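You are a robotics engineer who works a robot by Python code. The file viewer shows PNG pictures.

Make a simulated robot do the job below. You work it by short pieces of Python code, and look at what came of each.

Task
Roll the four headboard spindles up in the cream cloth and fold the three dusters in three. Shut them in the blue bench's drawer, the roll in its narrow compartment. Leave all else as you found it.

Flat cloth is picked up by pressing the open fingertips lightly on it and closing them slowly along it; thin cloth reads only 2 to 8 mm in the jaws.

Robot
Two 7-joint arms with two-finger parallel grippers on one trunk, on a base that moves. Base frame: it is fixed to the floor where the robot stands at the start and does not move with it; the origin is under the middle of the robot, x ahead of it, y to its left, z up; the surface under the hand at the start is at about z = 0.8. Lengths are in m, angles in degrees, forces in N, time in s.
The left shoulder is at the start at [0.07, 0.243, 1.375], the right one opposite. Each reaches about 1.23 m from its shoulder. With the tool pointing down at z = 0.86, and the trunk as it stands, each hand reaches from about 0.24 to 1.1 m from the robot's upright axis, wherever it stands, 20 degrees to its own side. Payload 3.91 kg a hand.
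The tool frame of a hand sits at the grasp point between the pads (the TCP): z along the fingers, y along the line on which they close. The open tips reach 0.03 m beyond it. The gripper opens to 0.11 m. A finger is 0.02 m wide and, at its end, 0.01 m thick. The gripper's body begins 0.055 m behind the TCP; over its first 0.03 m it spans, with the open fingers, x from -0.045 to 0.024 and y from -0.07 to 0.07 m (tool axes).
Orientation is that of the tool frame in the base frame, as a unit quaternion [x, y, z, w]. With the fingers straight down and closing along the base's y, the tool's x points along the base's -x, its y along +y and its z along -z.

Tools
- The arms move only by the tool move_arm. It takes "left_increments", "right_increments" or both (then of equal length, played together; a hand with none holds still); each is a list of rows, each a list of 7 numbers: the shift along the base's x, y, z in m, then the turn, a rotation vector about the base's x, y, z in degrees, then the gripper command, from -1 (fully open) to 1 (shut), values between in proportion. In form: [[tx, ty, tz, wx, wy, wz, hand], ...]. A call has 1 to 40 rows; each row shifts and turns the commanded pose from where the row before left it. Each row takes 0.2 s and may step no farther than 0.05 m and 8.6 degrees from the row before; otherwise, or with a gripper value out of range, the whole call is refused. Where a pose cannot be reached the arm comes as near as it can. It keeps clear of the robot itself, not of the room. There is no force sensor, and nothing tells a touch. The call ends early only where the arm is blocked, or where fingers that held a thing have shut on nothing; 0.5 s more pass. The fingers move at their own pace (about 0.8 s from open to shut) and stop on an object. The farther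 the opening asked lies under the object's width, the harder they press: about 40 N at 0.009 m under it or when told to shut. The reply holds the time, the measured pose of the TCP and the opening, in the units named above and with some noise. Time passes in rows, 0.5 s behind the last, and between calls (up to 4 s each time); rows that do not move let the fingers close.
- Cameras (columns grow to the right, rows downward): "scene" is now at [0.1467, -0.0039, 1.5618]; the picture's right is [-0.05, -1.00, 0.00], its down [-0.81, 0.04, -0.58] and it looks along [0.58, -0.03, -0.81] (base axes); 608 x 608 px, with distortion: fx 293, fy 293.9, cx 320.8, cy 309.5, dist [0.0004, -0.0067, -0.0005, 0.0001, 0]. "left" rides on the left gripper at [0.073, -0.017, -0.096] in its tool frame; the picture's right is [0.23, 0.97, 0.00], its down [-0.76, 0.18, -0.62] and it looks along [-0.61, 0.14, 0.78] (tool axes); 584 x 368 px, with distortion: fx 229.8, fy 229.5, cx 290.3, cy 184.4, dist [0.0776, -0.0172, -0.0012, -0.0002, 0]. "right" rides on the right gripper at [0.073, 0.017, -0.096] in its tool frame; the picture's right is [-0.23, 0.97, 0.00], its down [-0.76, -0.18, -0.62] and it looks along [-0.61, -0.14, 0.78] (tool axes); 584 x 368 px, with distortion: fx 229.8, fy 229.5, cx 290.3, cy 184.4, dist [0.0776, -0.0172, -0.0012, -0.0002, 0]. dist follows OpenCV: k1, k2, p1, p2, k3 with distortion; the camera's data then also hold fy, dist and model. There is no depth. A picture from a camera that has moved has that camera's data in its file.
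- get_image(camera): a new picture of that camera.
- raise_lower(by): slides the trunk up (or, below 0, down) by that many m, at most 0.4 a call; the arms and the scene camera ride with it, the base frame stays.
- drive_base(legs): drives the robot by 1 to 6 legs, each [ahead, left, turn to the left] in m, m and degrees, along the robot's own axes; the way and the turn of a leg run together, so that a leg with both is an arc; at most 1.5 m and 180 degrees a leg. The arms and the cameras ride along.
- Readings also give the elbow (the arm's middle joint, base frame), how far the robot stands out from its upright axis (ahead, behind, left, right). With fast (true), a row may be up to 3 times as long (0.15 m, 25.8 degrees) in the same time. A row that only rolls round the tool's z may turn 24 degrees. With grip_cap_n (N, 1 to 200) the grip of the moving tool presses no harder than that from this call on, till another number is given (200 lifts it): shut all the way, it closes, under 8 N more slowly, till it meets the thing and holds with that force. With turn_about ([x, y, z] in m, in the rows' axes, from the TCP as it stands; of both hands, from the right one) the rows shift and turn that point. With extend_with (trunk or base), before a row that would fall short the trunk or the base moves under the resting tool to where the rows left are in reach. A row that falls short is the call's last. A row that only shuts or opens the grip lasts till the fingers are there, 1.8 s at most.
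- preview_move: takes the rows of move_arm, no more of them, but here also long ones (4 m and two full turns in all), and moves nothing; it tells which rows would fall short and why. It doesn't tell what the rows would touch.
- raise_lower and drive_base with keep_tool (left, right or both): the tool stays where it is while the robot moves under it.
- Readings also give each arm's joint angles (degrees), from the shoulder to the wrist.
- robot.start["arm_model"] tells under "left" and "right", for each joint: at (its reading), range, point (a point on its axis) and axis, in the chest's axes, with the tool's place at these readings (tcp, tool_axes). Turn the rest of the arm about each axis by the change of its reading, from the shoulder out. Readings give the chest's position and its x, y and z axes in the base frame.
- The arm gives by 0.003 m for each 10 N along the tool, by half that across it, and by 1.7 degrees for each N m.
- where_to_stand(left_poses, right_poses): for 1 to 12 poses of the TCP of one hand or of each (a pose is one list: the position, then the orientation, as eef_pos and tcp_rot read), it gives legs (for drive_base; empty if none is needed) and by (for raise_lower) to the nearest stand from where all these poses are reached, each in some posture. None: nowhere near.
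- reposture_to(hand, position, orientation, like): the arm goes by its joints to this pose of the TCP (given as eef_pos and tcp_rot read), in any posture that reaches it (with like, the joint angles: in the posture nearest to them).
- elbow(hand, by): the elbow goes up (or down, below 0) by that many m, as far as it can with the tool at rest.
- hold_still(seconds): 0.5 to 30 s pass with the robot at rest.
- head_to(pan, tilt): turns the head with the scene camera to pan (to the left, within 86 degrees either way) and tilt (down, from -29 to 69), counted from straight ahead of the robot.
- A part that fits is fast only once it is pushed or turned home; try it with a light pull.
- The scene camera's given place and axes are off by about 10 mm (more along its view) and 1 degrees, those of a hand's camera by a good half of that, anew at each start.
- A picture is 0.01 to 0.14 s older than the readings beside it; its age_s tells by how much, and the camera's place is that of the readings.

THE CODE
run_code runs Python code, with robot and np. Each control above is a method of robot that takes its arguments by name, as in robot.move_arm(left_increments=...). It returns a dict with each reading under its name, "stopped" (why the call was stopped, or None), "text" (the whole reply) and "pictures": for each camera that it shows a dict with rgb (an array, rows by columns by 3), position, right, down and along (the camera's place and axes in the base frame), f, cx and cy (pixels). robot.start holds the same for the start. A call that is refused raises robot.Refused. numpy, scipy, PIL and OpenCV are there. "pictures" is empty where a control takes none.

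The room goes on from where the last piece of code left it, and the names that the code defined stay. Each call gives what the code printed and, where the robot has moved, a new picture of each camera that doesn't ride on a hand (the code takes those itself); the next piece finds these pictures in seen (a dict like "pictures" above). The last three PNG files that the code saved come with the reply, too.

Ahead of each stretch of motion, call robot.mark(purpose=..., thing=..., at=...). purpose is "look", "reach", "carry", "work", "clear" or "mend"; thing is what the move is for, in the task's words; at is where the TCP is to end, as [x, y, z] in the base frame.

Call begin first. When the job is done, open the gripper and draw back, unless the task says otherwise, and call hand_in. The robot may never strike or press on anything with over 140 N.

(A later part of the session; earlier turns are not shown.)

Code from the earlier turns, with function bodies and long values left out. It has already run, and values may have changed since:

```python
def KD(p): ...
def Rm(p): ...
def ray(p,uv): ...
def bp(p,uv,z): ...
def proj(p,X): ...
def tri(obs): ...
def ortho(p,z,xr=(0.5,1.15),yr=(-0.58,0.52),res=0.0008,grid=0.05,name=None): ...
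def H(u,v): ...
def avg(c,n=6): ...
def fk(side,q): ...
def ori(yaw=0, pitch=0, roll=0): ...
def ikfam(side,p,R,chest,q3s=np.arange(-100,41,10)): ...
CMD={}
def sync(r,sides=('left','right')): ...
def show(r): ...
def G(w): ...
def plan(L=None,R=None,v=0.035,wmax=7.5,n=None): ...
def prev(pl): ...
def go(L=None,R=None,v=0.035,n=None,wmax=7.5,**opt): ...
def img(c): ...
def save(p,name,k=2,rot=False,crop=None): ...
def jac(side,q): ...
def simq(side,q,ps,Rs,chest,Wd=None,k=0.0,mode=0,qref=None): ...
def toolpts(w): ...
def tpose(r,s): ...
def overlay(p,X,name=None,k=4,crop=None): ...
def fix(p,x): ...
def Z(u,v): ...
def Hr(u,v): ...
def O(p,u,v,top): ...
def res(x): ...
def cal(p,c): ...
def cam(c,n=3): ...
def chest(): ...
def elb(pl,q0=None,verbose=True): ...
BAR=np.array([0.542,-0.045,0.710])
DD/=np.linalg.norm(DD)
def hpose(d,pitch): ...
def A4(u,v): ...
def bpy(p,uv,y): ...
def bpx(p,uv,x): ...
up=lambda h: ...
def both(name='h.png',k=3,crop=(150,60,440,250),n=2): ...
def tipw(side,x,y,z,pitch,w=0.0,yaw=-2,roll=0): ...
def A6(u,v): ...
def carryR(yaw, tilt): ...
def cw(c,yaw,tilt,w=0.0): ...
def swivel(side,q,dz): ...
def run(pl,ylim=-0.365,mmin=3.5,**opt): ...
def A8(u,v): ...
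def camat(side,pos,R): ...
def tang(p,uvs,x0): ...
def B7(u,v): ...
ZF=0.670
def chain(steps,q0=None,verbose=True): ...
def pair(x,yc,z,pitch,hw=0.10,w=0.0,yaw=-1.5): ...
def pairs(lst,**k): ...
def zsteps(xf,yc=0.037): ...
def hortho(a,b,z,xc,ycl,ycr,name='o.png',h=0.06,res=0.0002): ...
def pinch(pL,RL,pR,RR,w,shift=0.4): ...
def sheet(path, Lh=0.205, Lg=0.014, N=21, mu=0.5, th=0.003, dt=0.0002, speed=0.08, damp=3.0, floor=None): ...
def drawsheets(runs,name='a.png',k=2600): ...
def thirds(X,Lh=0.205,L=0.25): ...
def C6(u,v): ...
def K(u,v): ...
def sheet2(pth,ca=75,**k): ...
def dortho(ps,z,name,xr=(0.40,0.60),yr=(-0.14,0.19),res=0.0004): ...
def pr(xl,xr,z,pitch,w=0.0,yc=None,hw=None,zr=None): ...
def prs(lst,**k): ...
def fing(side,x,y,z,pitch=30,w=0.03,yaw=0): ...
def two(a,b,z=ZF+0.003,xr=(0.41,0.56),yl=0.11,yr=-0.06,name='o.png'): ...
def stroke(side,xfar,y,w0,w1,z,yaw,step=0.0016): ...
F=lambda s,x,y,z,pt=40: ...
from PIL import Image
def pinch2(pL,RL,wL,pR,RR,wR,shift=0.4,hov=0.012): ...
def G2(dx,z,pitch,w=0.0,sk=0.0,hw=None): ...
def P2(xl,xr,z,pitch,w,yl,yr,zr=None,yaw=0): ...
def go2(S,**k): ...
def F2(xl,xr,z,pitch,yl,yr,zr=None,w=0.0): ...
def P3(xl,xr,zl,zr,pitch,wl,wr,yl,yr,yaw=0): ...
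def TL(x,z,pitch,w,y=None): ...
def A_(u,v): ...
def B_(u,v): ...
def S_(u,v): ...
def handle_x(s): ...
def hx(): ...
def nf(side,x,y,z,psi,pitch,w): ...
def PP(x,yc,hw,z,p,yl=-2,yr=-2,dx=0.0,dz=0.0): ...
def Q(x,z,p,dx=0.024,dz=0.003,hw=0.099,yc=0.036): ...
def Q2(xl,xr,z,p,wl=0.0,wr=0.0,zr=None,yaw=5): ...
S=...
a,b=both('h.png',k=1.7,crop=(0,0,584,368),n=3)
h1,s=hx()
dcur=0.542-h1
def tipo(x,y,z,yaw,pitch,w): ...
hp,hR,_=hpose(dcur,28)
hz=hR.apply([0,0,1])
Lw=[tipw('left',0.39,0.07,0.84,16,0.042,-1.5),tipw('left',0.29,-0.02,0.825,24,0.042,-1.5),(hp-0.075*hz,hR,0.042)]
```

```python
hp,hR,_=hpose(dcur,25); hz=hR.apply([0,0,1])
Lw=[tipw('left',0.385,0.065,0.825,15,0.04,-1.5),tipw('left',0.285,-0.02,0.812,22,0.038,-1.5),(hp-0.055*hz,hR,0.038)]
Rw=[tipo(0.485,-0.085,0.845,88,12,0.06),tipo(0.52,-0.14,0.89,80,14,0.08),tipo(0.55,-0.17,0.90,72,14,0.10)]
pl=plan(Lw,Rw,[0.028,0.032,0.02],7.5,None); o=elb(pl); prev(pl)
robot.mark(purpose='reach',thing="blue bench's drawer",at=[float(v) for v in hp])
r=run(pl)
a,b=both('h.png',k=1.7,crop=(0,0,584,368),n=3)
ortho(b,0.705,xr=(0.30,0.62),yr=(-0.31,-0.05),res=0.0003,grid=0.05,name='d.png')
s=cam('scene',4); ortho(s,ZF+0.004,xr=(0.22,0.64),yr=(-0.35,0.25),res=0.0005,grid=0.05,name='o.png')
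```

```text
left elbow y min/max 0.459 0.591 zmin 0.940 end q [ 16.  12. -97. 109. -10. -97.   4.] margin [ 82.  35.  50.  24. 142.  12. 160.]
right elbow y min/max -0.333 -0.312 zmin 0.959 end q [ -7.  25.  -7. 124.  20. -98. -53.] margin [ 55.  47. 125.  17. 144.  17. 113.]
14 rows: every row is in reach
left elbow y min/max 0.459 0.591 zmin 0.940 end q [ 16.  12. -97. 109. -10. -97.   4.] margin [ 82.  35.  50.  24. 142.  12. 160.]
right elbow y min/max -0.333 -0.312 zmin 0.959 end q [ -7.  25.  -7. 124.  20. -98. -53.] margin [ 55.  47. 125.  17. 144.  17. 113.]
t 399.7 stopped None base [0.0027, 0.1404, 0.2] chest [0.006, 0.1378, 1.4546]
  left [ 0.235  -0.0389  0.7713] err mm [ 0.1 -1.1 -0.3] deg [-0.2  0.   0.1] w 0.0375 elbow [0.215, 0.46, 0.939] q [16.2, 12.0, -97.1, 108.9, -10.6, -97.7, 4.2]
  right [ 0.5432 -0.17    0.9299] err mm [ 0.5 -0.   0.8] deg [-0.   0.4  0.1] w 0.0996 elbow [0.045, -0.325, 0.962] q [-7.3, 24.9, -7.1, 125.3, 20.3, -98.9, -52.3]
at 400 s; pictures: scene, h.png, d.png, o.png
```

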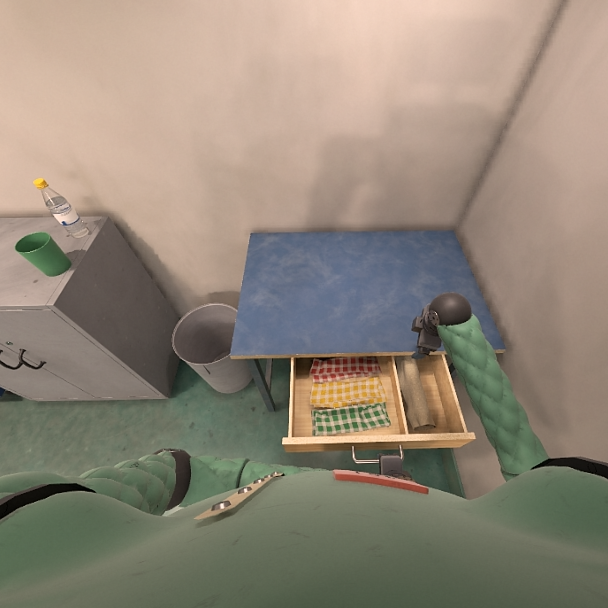

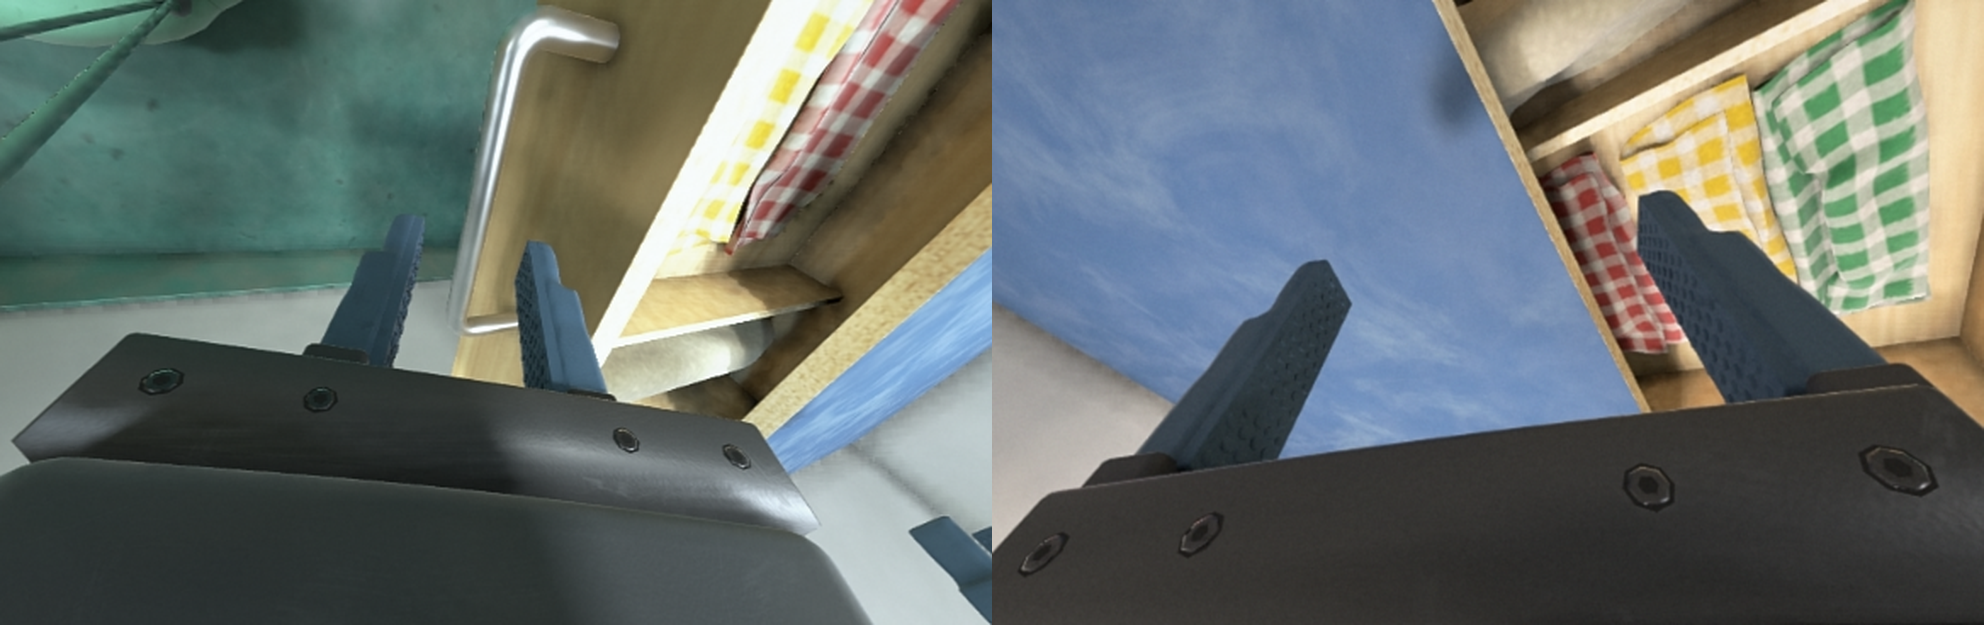

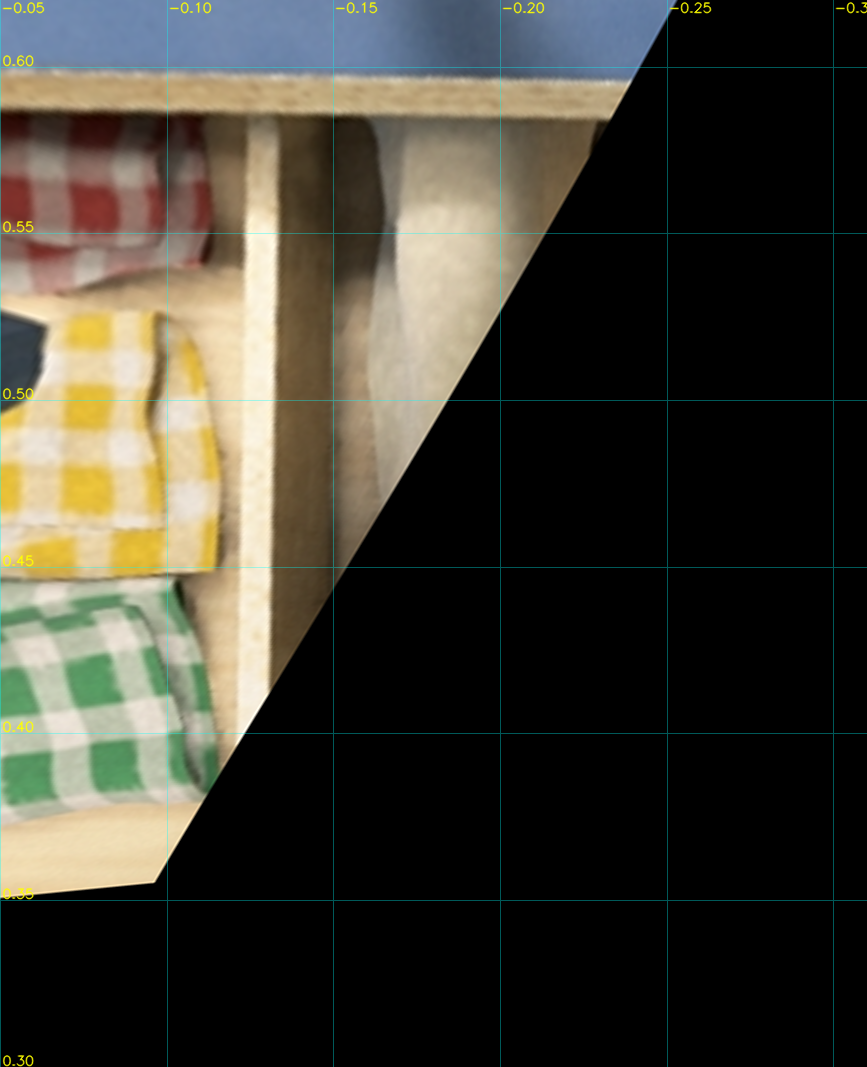

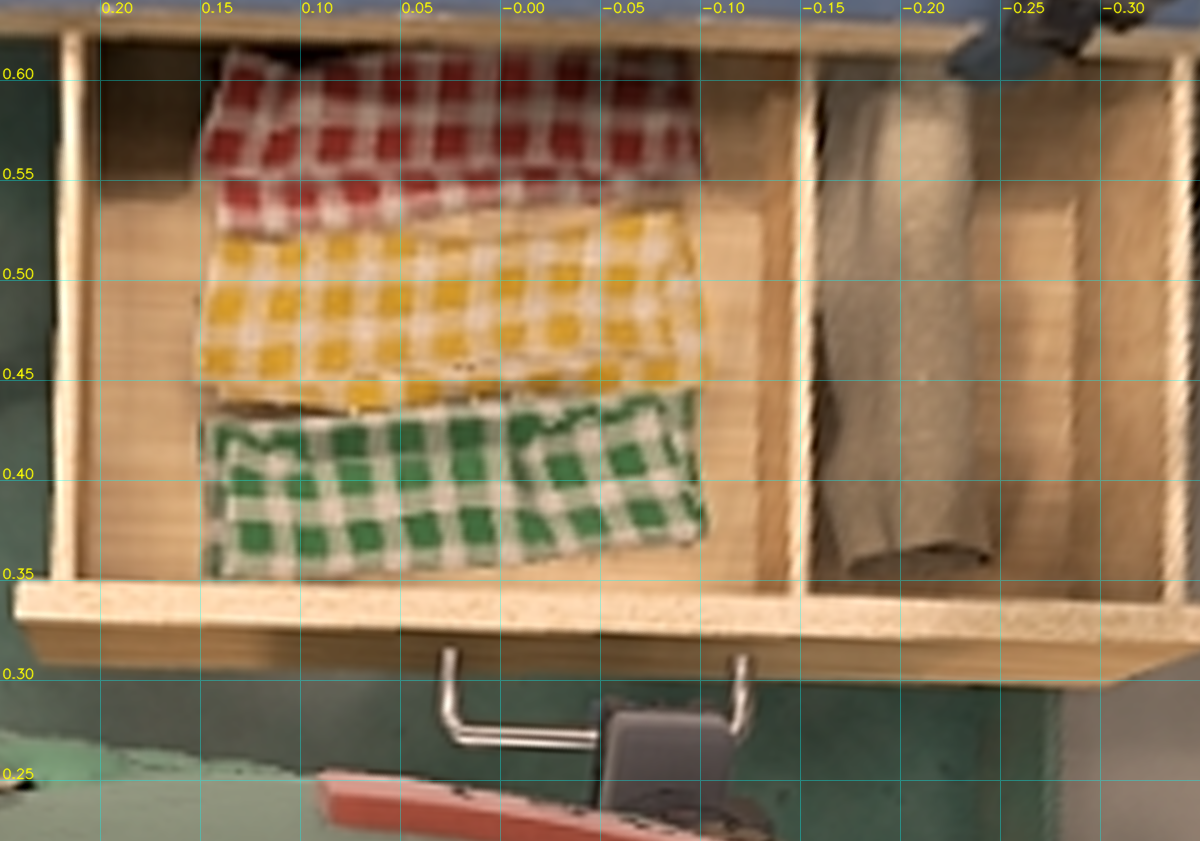

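```python
save(a,'a.png',4,crop=(230,0,400,220))
for uv in [(502/1.7,80/1.7),(484/1.7,180/1.7),(466/1.7,270/1.7)]:
    print(np.round(bp(a,np.array([uv]),0.710),4))
Image.fromarray(ortho(a,0.710,xr=(0.23,0.33),yr=(-0.13,0.05),res=0.0002,grid=0.01)).save('d.png')
print(hp,BAR+DD*dcur)
```

```text
[[0.2648 0.0114 0.71  ]]
[[ 0.2652 -0.0254  0.71  ]]
[[ 0.2649 -0.0716  0.71  ]]
[ 0.25810005 -0.03776145  0.721782  ] [ 0.26359409 -0.03776145  0.71      ]
at 400 s; pictures: a.png, d.png
```

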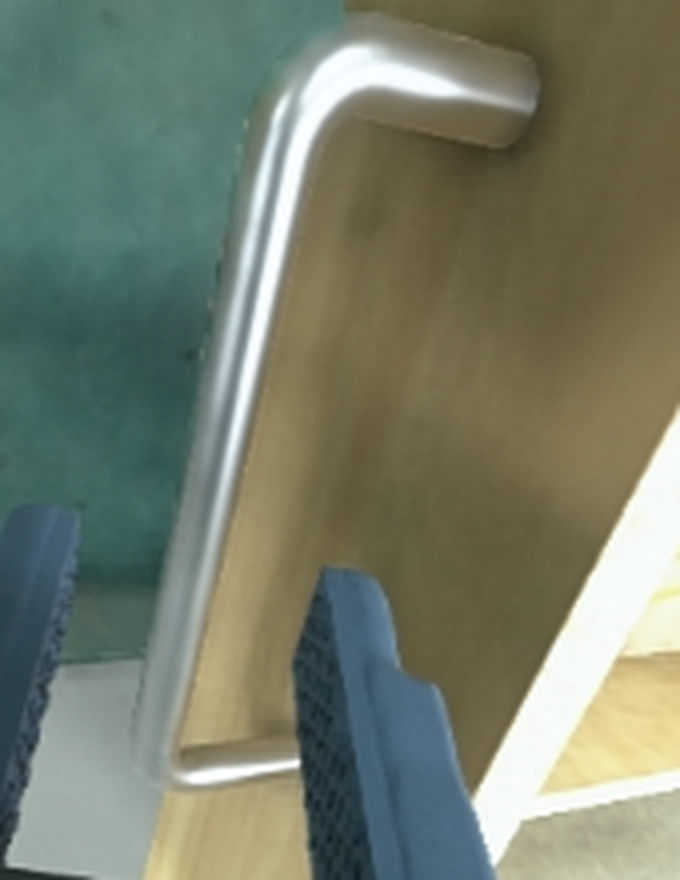

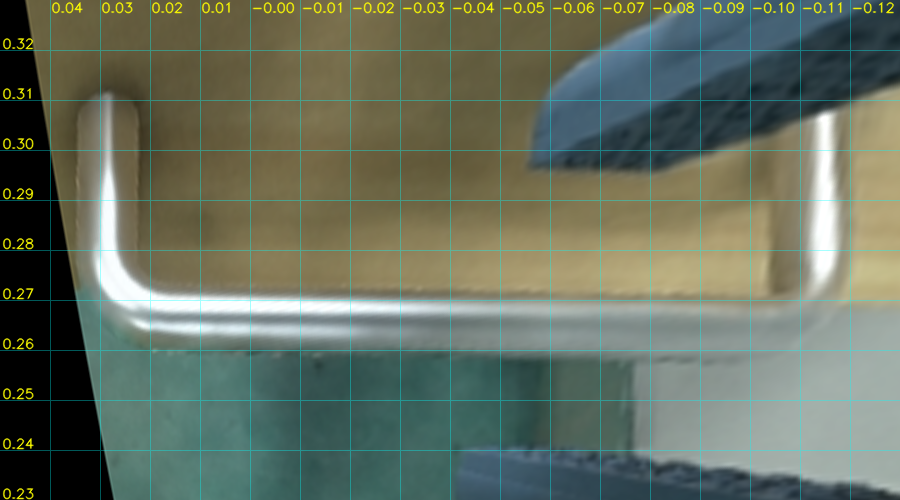

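```python
dcur=0.277
hp,hR,_=hpose(dcur,25)
r=go(L=[(hp,hR,0.036),(None,None,0.0)],n=[4,3],grip_cap_n=15)
assert r['stopped'] is None and 0.005<r['left_width']<0.016
robot.mark(purpose='work',thing="blue bench's drawer",at=[float(v) for v in hpose(0,48)[0]])
ds=[dcur-0.015,0.20,0.12,0.04,0.010,0.002]
Lw=[hpose(d,25+23*min(1,(dcur-d)/(dcur-0.03))) for d in ds]
r=go(L=Lw,n=[3,4,4,4,3,3])
a=cam('left',3); save(a,'a.png',2)
s=cam('scene',4); save(s,'s.png',4,crop=(210,260,530,440))
```

```text
left elbow y min/max 0.459 0.460 zmin 0.942 end q [ 17.  12. -96. 102.  -9. -91.   4.] margin [ 83.  35.  51.  38. 155.  20. 168.]
t 403.5 stopped None base [0.0028, 0.1404, 0.2] chest [0.006, 0.1376, 1.4546]
  left [ 0.2596 -0.0386  0.7222] err mm [ 0.  -0.8  0.4] deg [-0.1  0.3  0.2] w 0.0122 elbow [0.216, 0.461, 0.939] q [16.3, 12.0, -95.9, 102.9, -9.9, -91.6, 4.3]
  right [ 0.5429 -0.1699  0.9304] err mm [0.2 0.1 1.3] deg [0.  0.3 0.2] w 0.0996 elbow [0.045, -0.325, 0.962] q [-7.3, 24.9, -7.1, 125.4, 20.3, -99.0, -52.3]
left elbow y min/max 0.431 0.459 zmin 0.942 end q [ 30.   9. -93.  86. -19. -78.   5.] margin [ 83.  32.  51.  42. 145.  24. 166.]
t 408.0 stopped None base [0.0027, 0.1404, 0.2] chest [0.0073, 0.1383, 1.455]
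  left [ 0.5302 -0.0442  0.7189] err mm [-0.1  0.7  0.2] deg [-0.3  0.5  0.3] w 0.0122 elbow [0.336, 0.436, 0.987] q [29.8, 9.5, -92.9, 87.1, -18.8, -79.1, 5.7]
  right [ 0.5429 -0.1698  0.9304] err mm [0.2 0.2 1.3] deg [0.  0.3 0.2] w 0.0996 elbow [0.043, -0.325, 0.963] q [-7.5, 25.0, -7.0, 125.4, 20.3, -98.9, -52.3]
at 408 s; pictures: scene, a.png, s.png
```

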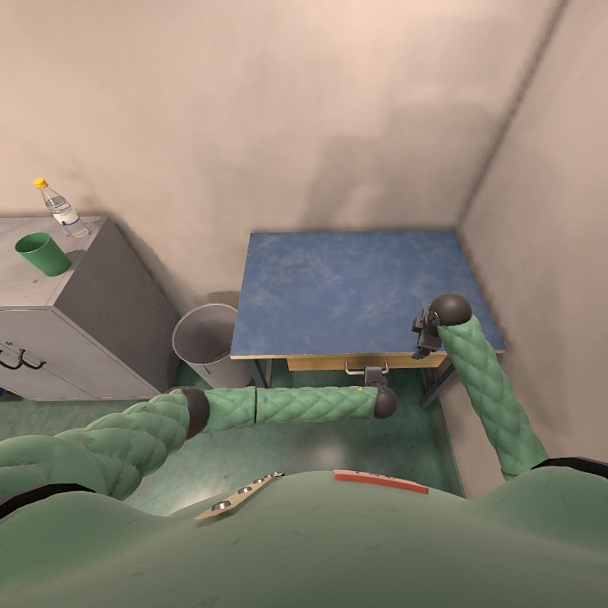

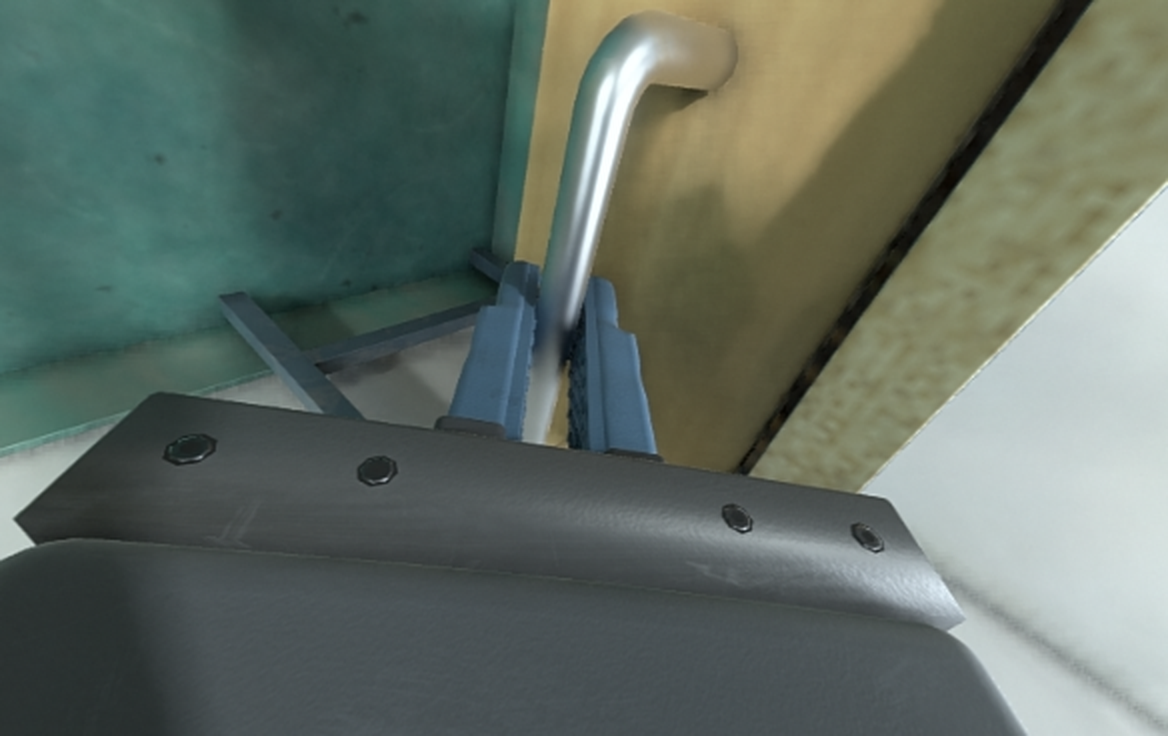

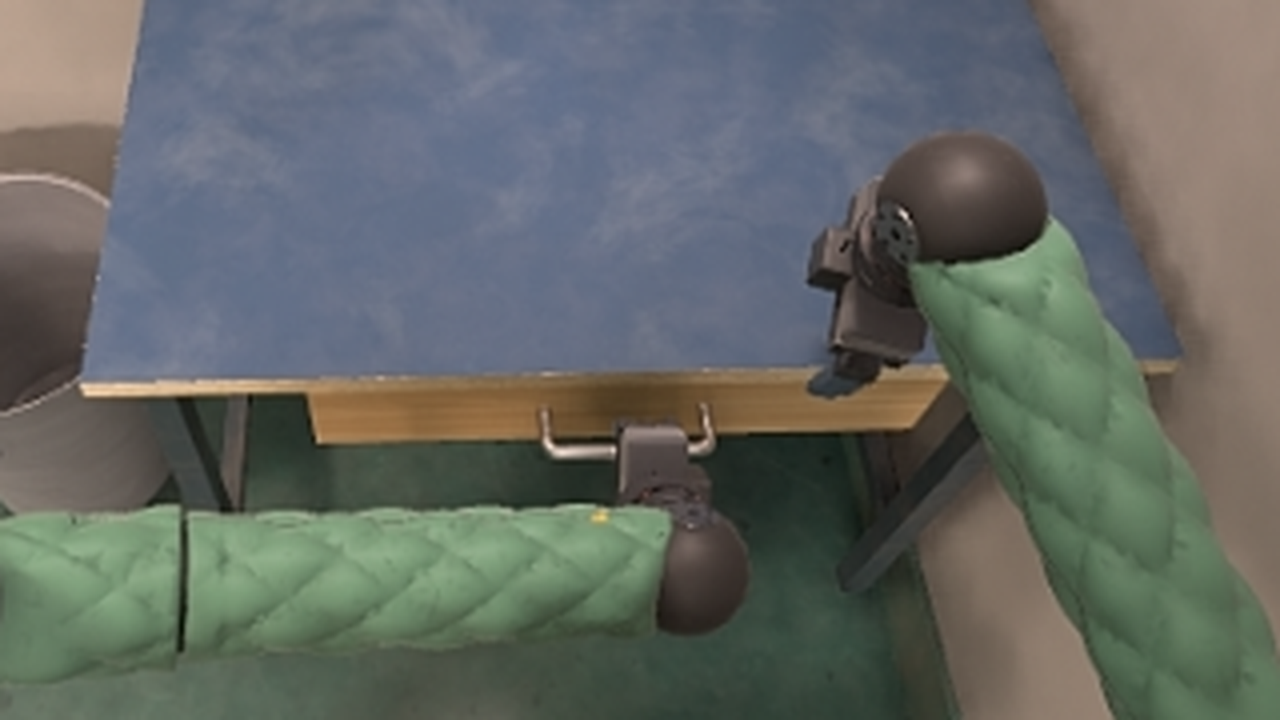

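```python
r=go(L=[hpose(-0.003,48)],n=[2])
print(np.array(r['left_eef_pos'])-CMD['left'][0])
```

```text
left elbow y min/max 0.431 0.431 zmin 0.990 end q [ 30.   9. -93.  86. -18. -78.   5.] margin [ 96.  32.  54.  58. 146.  37. 167.]
t 408.6 stopped None base [0.0027, 0.1404, 0.2] chest [0.0064, 0.1385, 1.455]
  left [ 0.5312 -0.0442  0.7189] err mm [-4.1  0.9  0.2] deg [-0.4  0.5  0.3] w 0.0122 elbow [0.336, 0.436, 0.987] q [29.8, 9.4, -92.8, 87.0, -18.7, -78.9, 5.6]
  right [ 0.5424 -0.1697  0.9307] err mm [-0.3  0.3  1.6] deg [0.  0.3 0.2] w 0.0996 elbow [0.044, -0.325, 0.963] q [-7.4, 25.0, -7.0, 125.4, 20.3, -98.9, -52.3]
[-0.0041381   0.00087797  0.0002013 ]
at 409 s; pictures: scene
```

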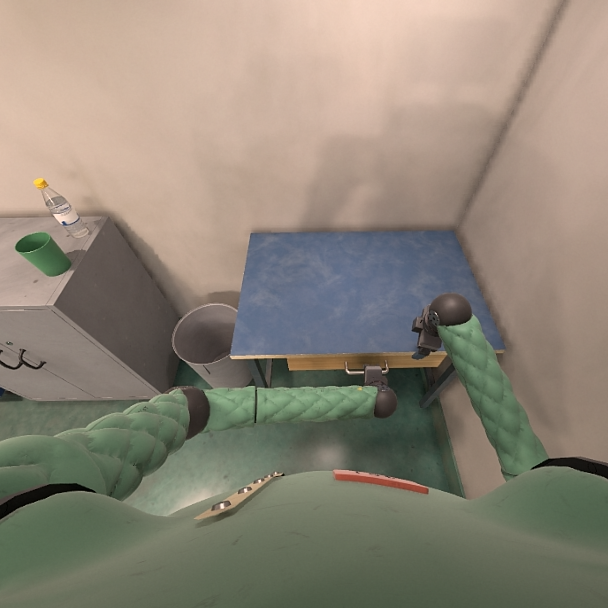

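```python
hp,hR,_=hpose(0.001,48); hz=hR.apply([0,0,1])
end=tipw('left',0.45,0.10,0.86,25,0.10,-1.5)
robot.mark(purpose='clear',thing="blue bench's drawer",at=[float(v) for v in end[0]])
r=go(L=[(hp,hR,0.036),(None,None,0.036),(hp-0.06*hz,hR,0.04),end],n=[2,1,3,6],grip_cap_n=200)
s=cam('scene',5); save(s,'s.png',2)
a,b=both('h.png',k=1.7,crop=(0,0,584,368),n=3)
s0=robot.start['pictures']['scene']; save(s0,'s0.png',2)
im=ortho(s,0.710,xr=(0.48,0.62),yr=(-0.16,0.08),res=0.0005,grid=0).astype(float).mean(2)[:,180:330].mean(1)
print('bar x',0.62-0.0005*(100+im[100:200].argmax()))
```

```text
left elbow y min/max 0.431 0.598 zmin 0.986 end q [ 30.  28. -83. 122.   8. -95.  -7.] margin [ 95.  32.  53.  22. 145.  20. 165.]
t 412.1 stopped None base [0.0027, 0.1404, 0.2] chest [0.0074, 0.1398, 1.455]
  left [0.4384 0.1002 0.8866] err mm [ 1.1  0.2 -0.6] deg [-0.2  0.2  0.1] w 0.1002 elbow [0.319, 0.6, 1.026] q [29.7, 27.3, -83.9, 123.1, 7.4, -96.2, -6.1]
  right [ 0.543  -0.1694  0.9306] err mm [0.3 0.6 1.5] deg [0.  0.3 0.2] w 0.0996 elbow [0.043, -0.326, 0.963] q [-7.5, 25.0, -7.0, 125.4, 20.4, -98.8, -52.4]
bar x 0.5395
at 412 s; pictures: scene, s.png, h.png, s0.png
```

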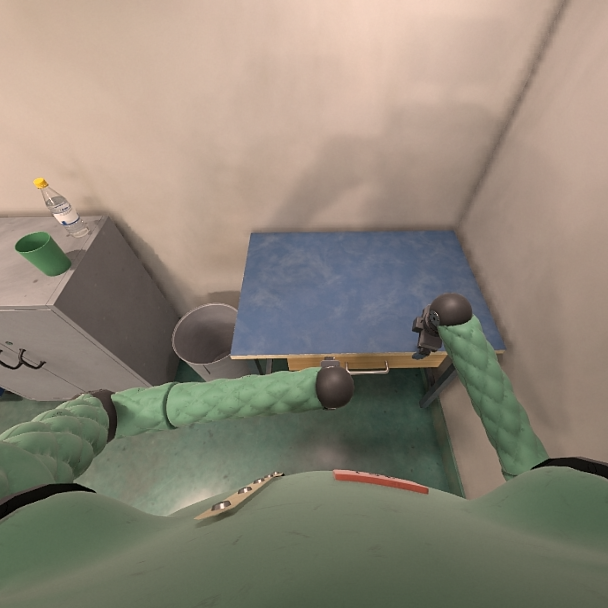

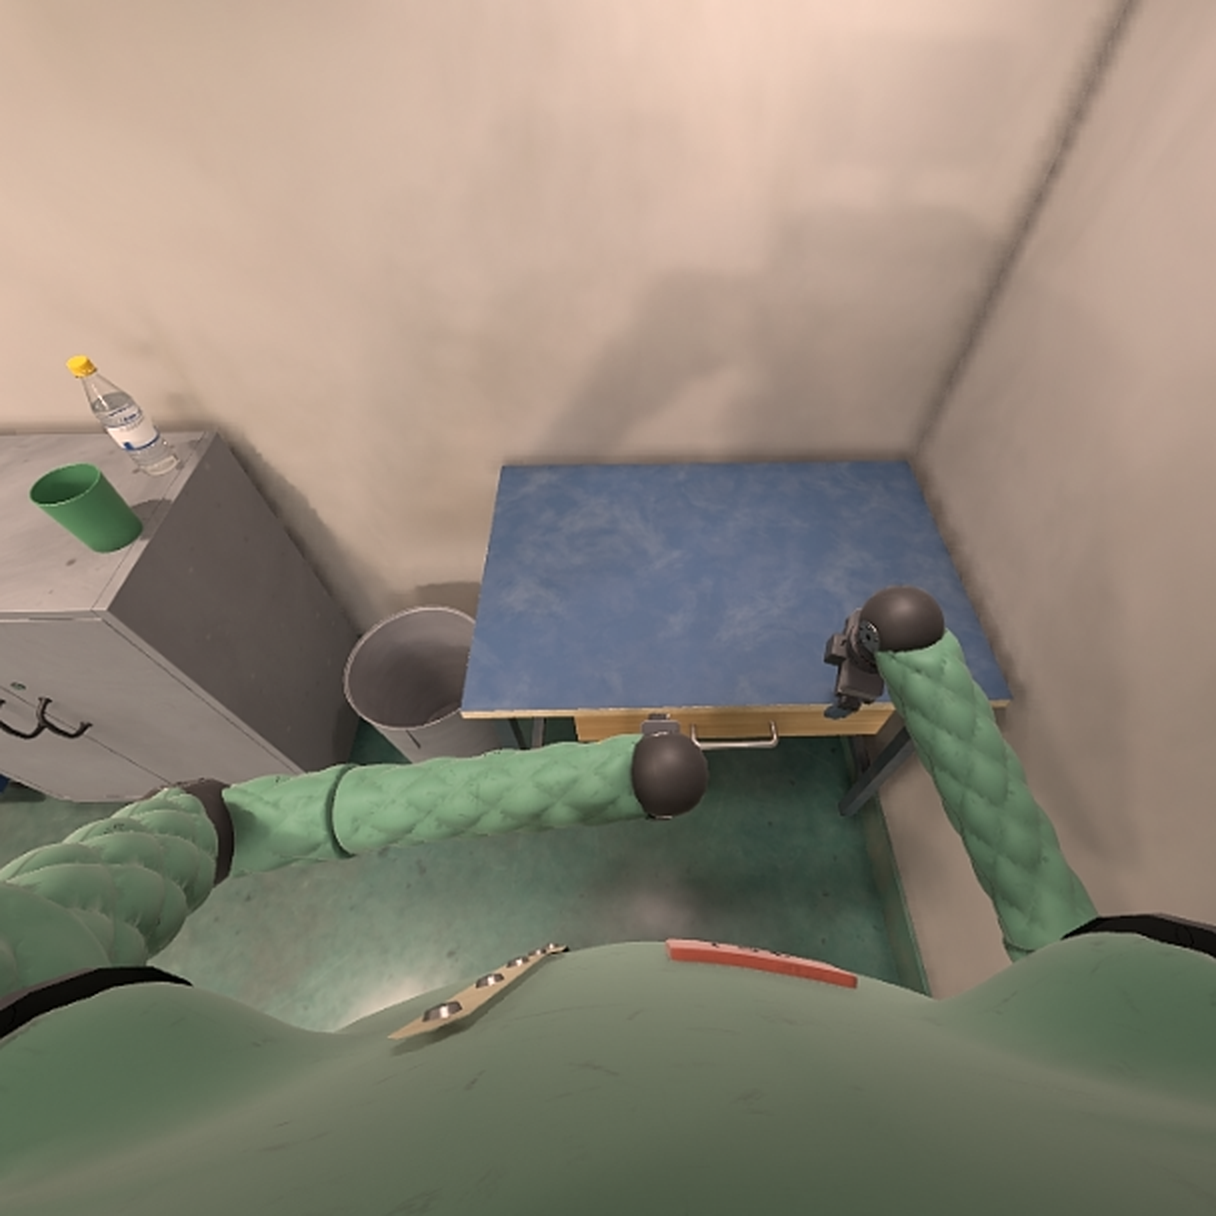

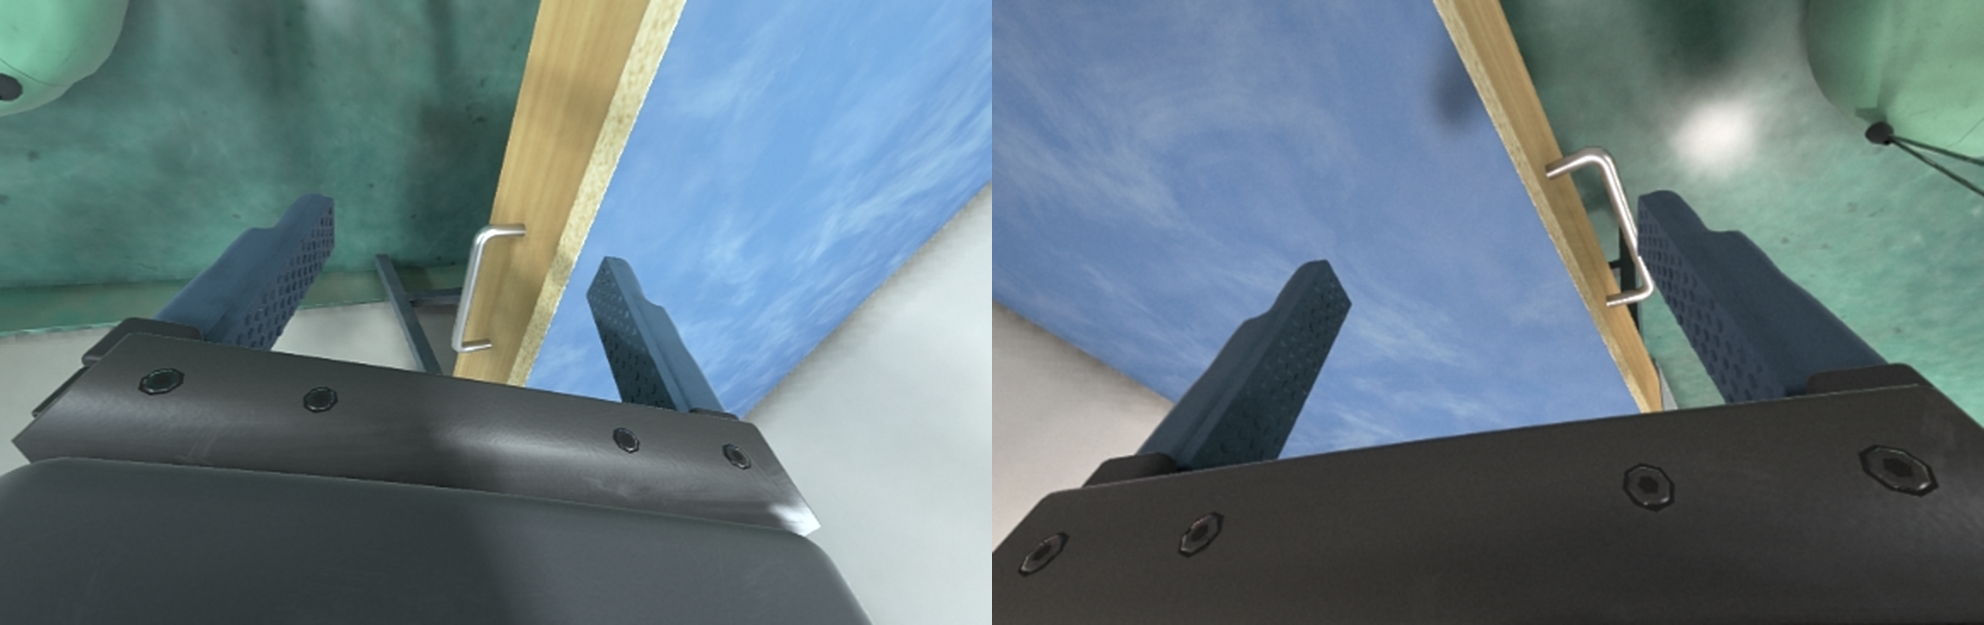

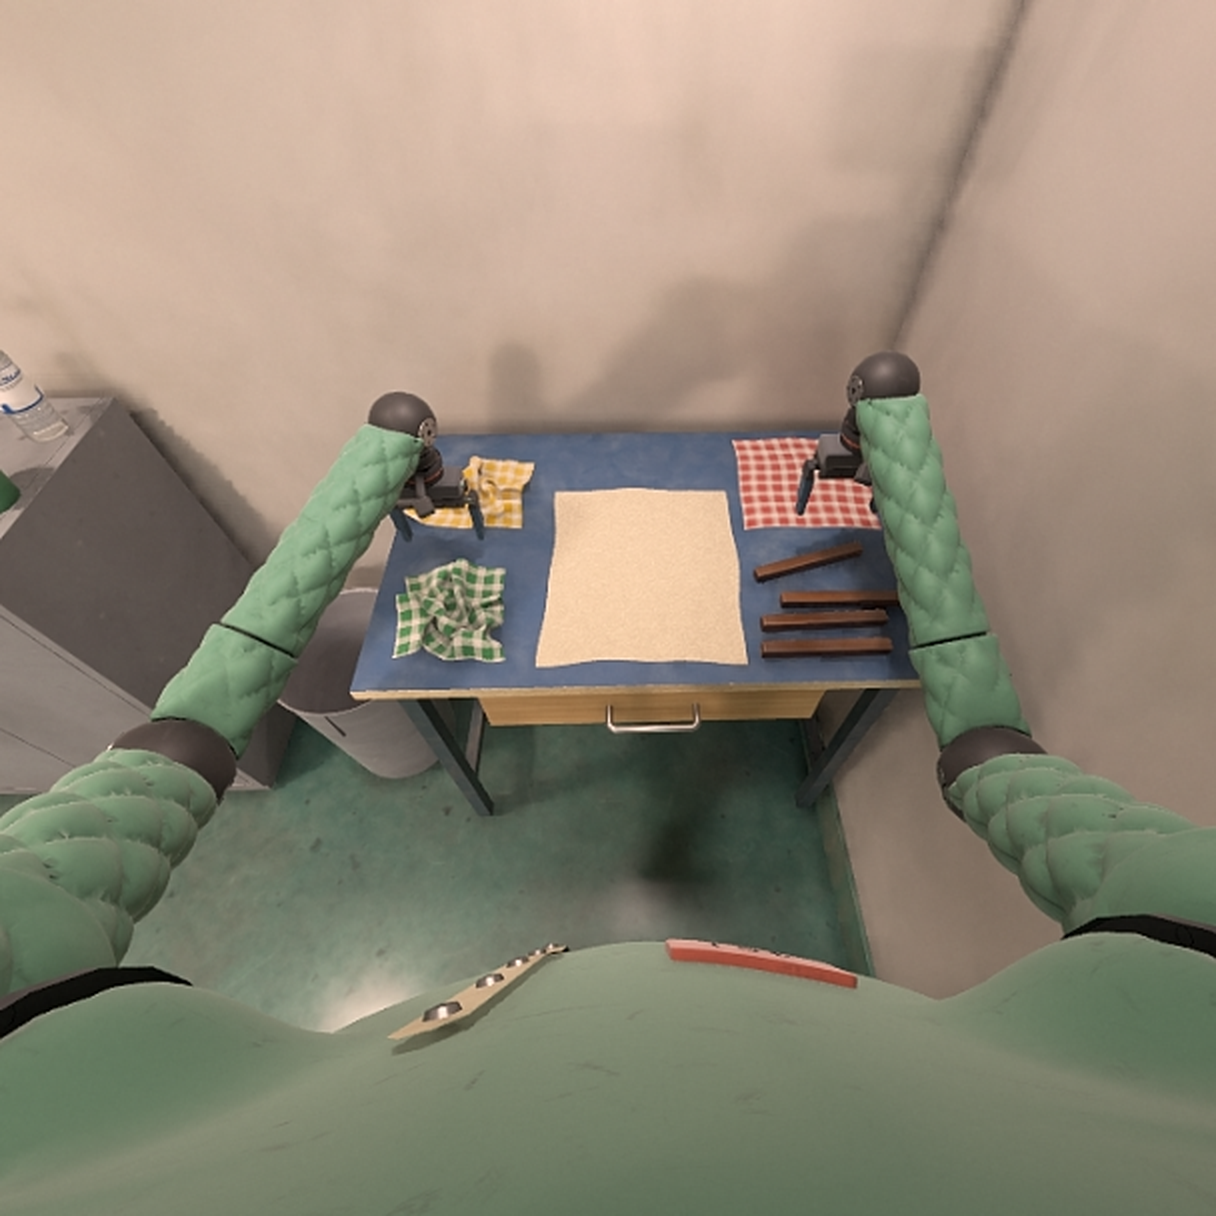

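Request:
hand_in()

```text
Handed in.
```

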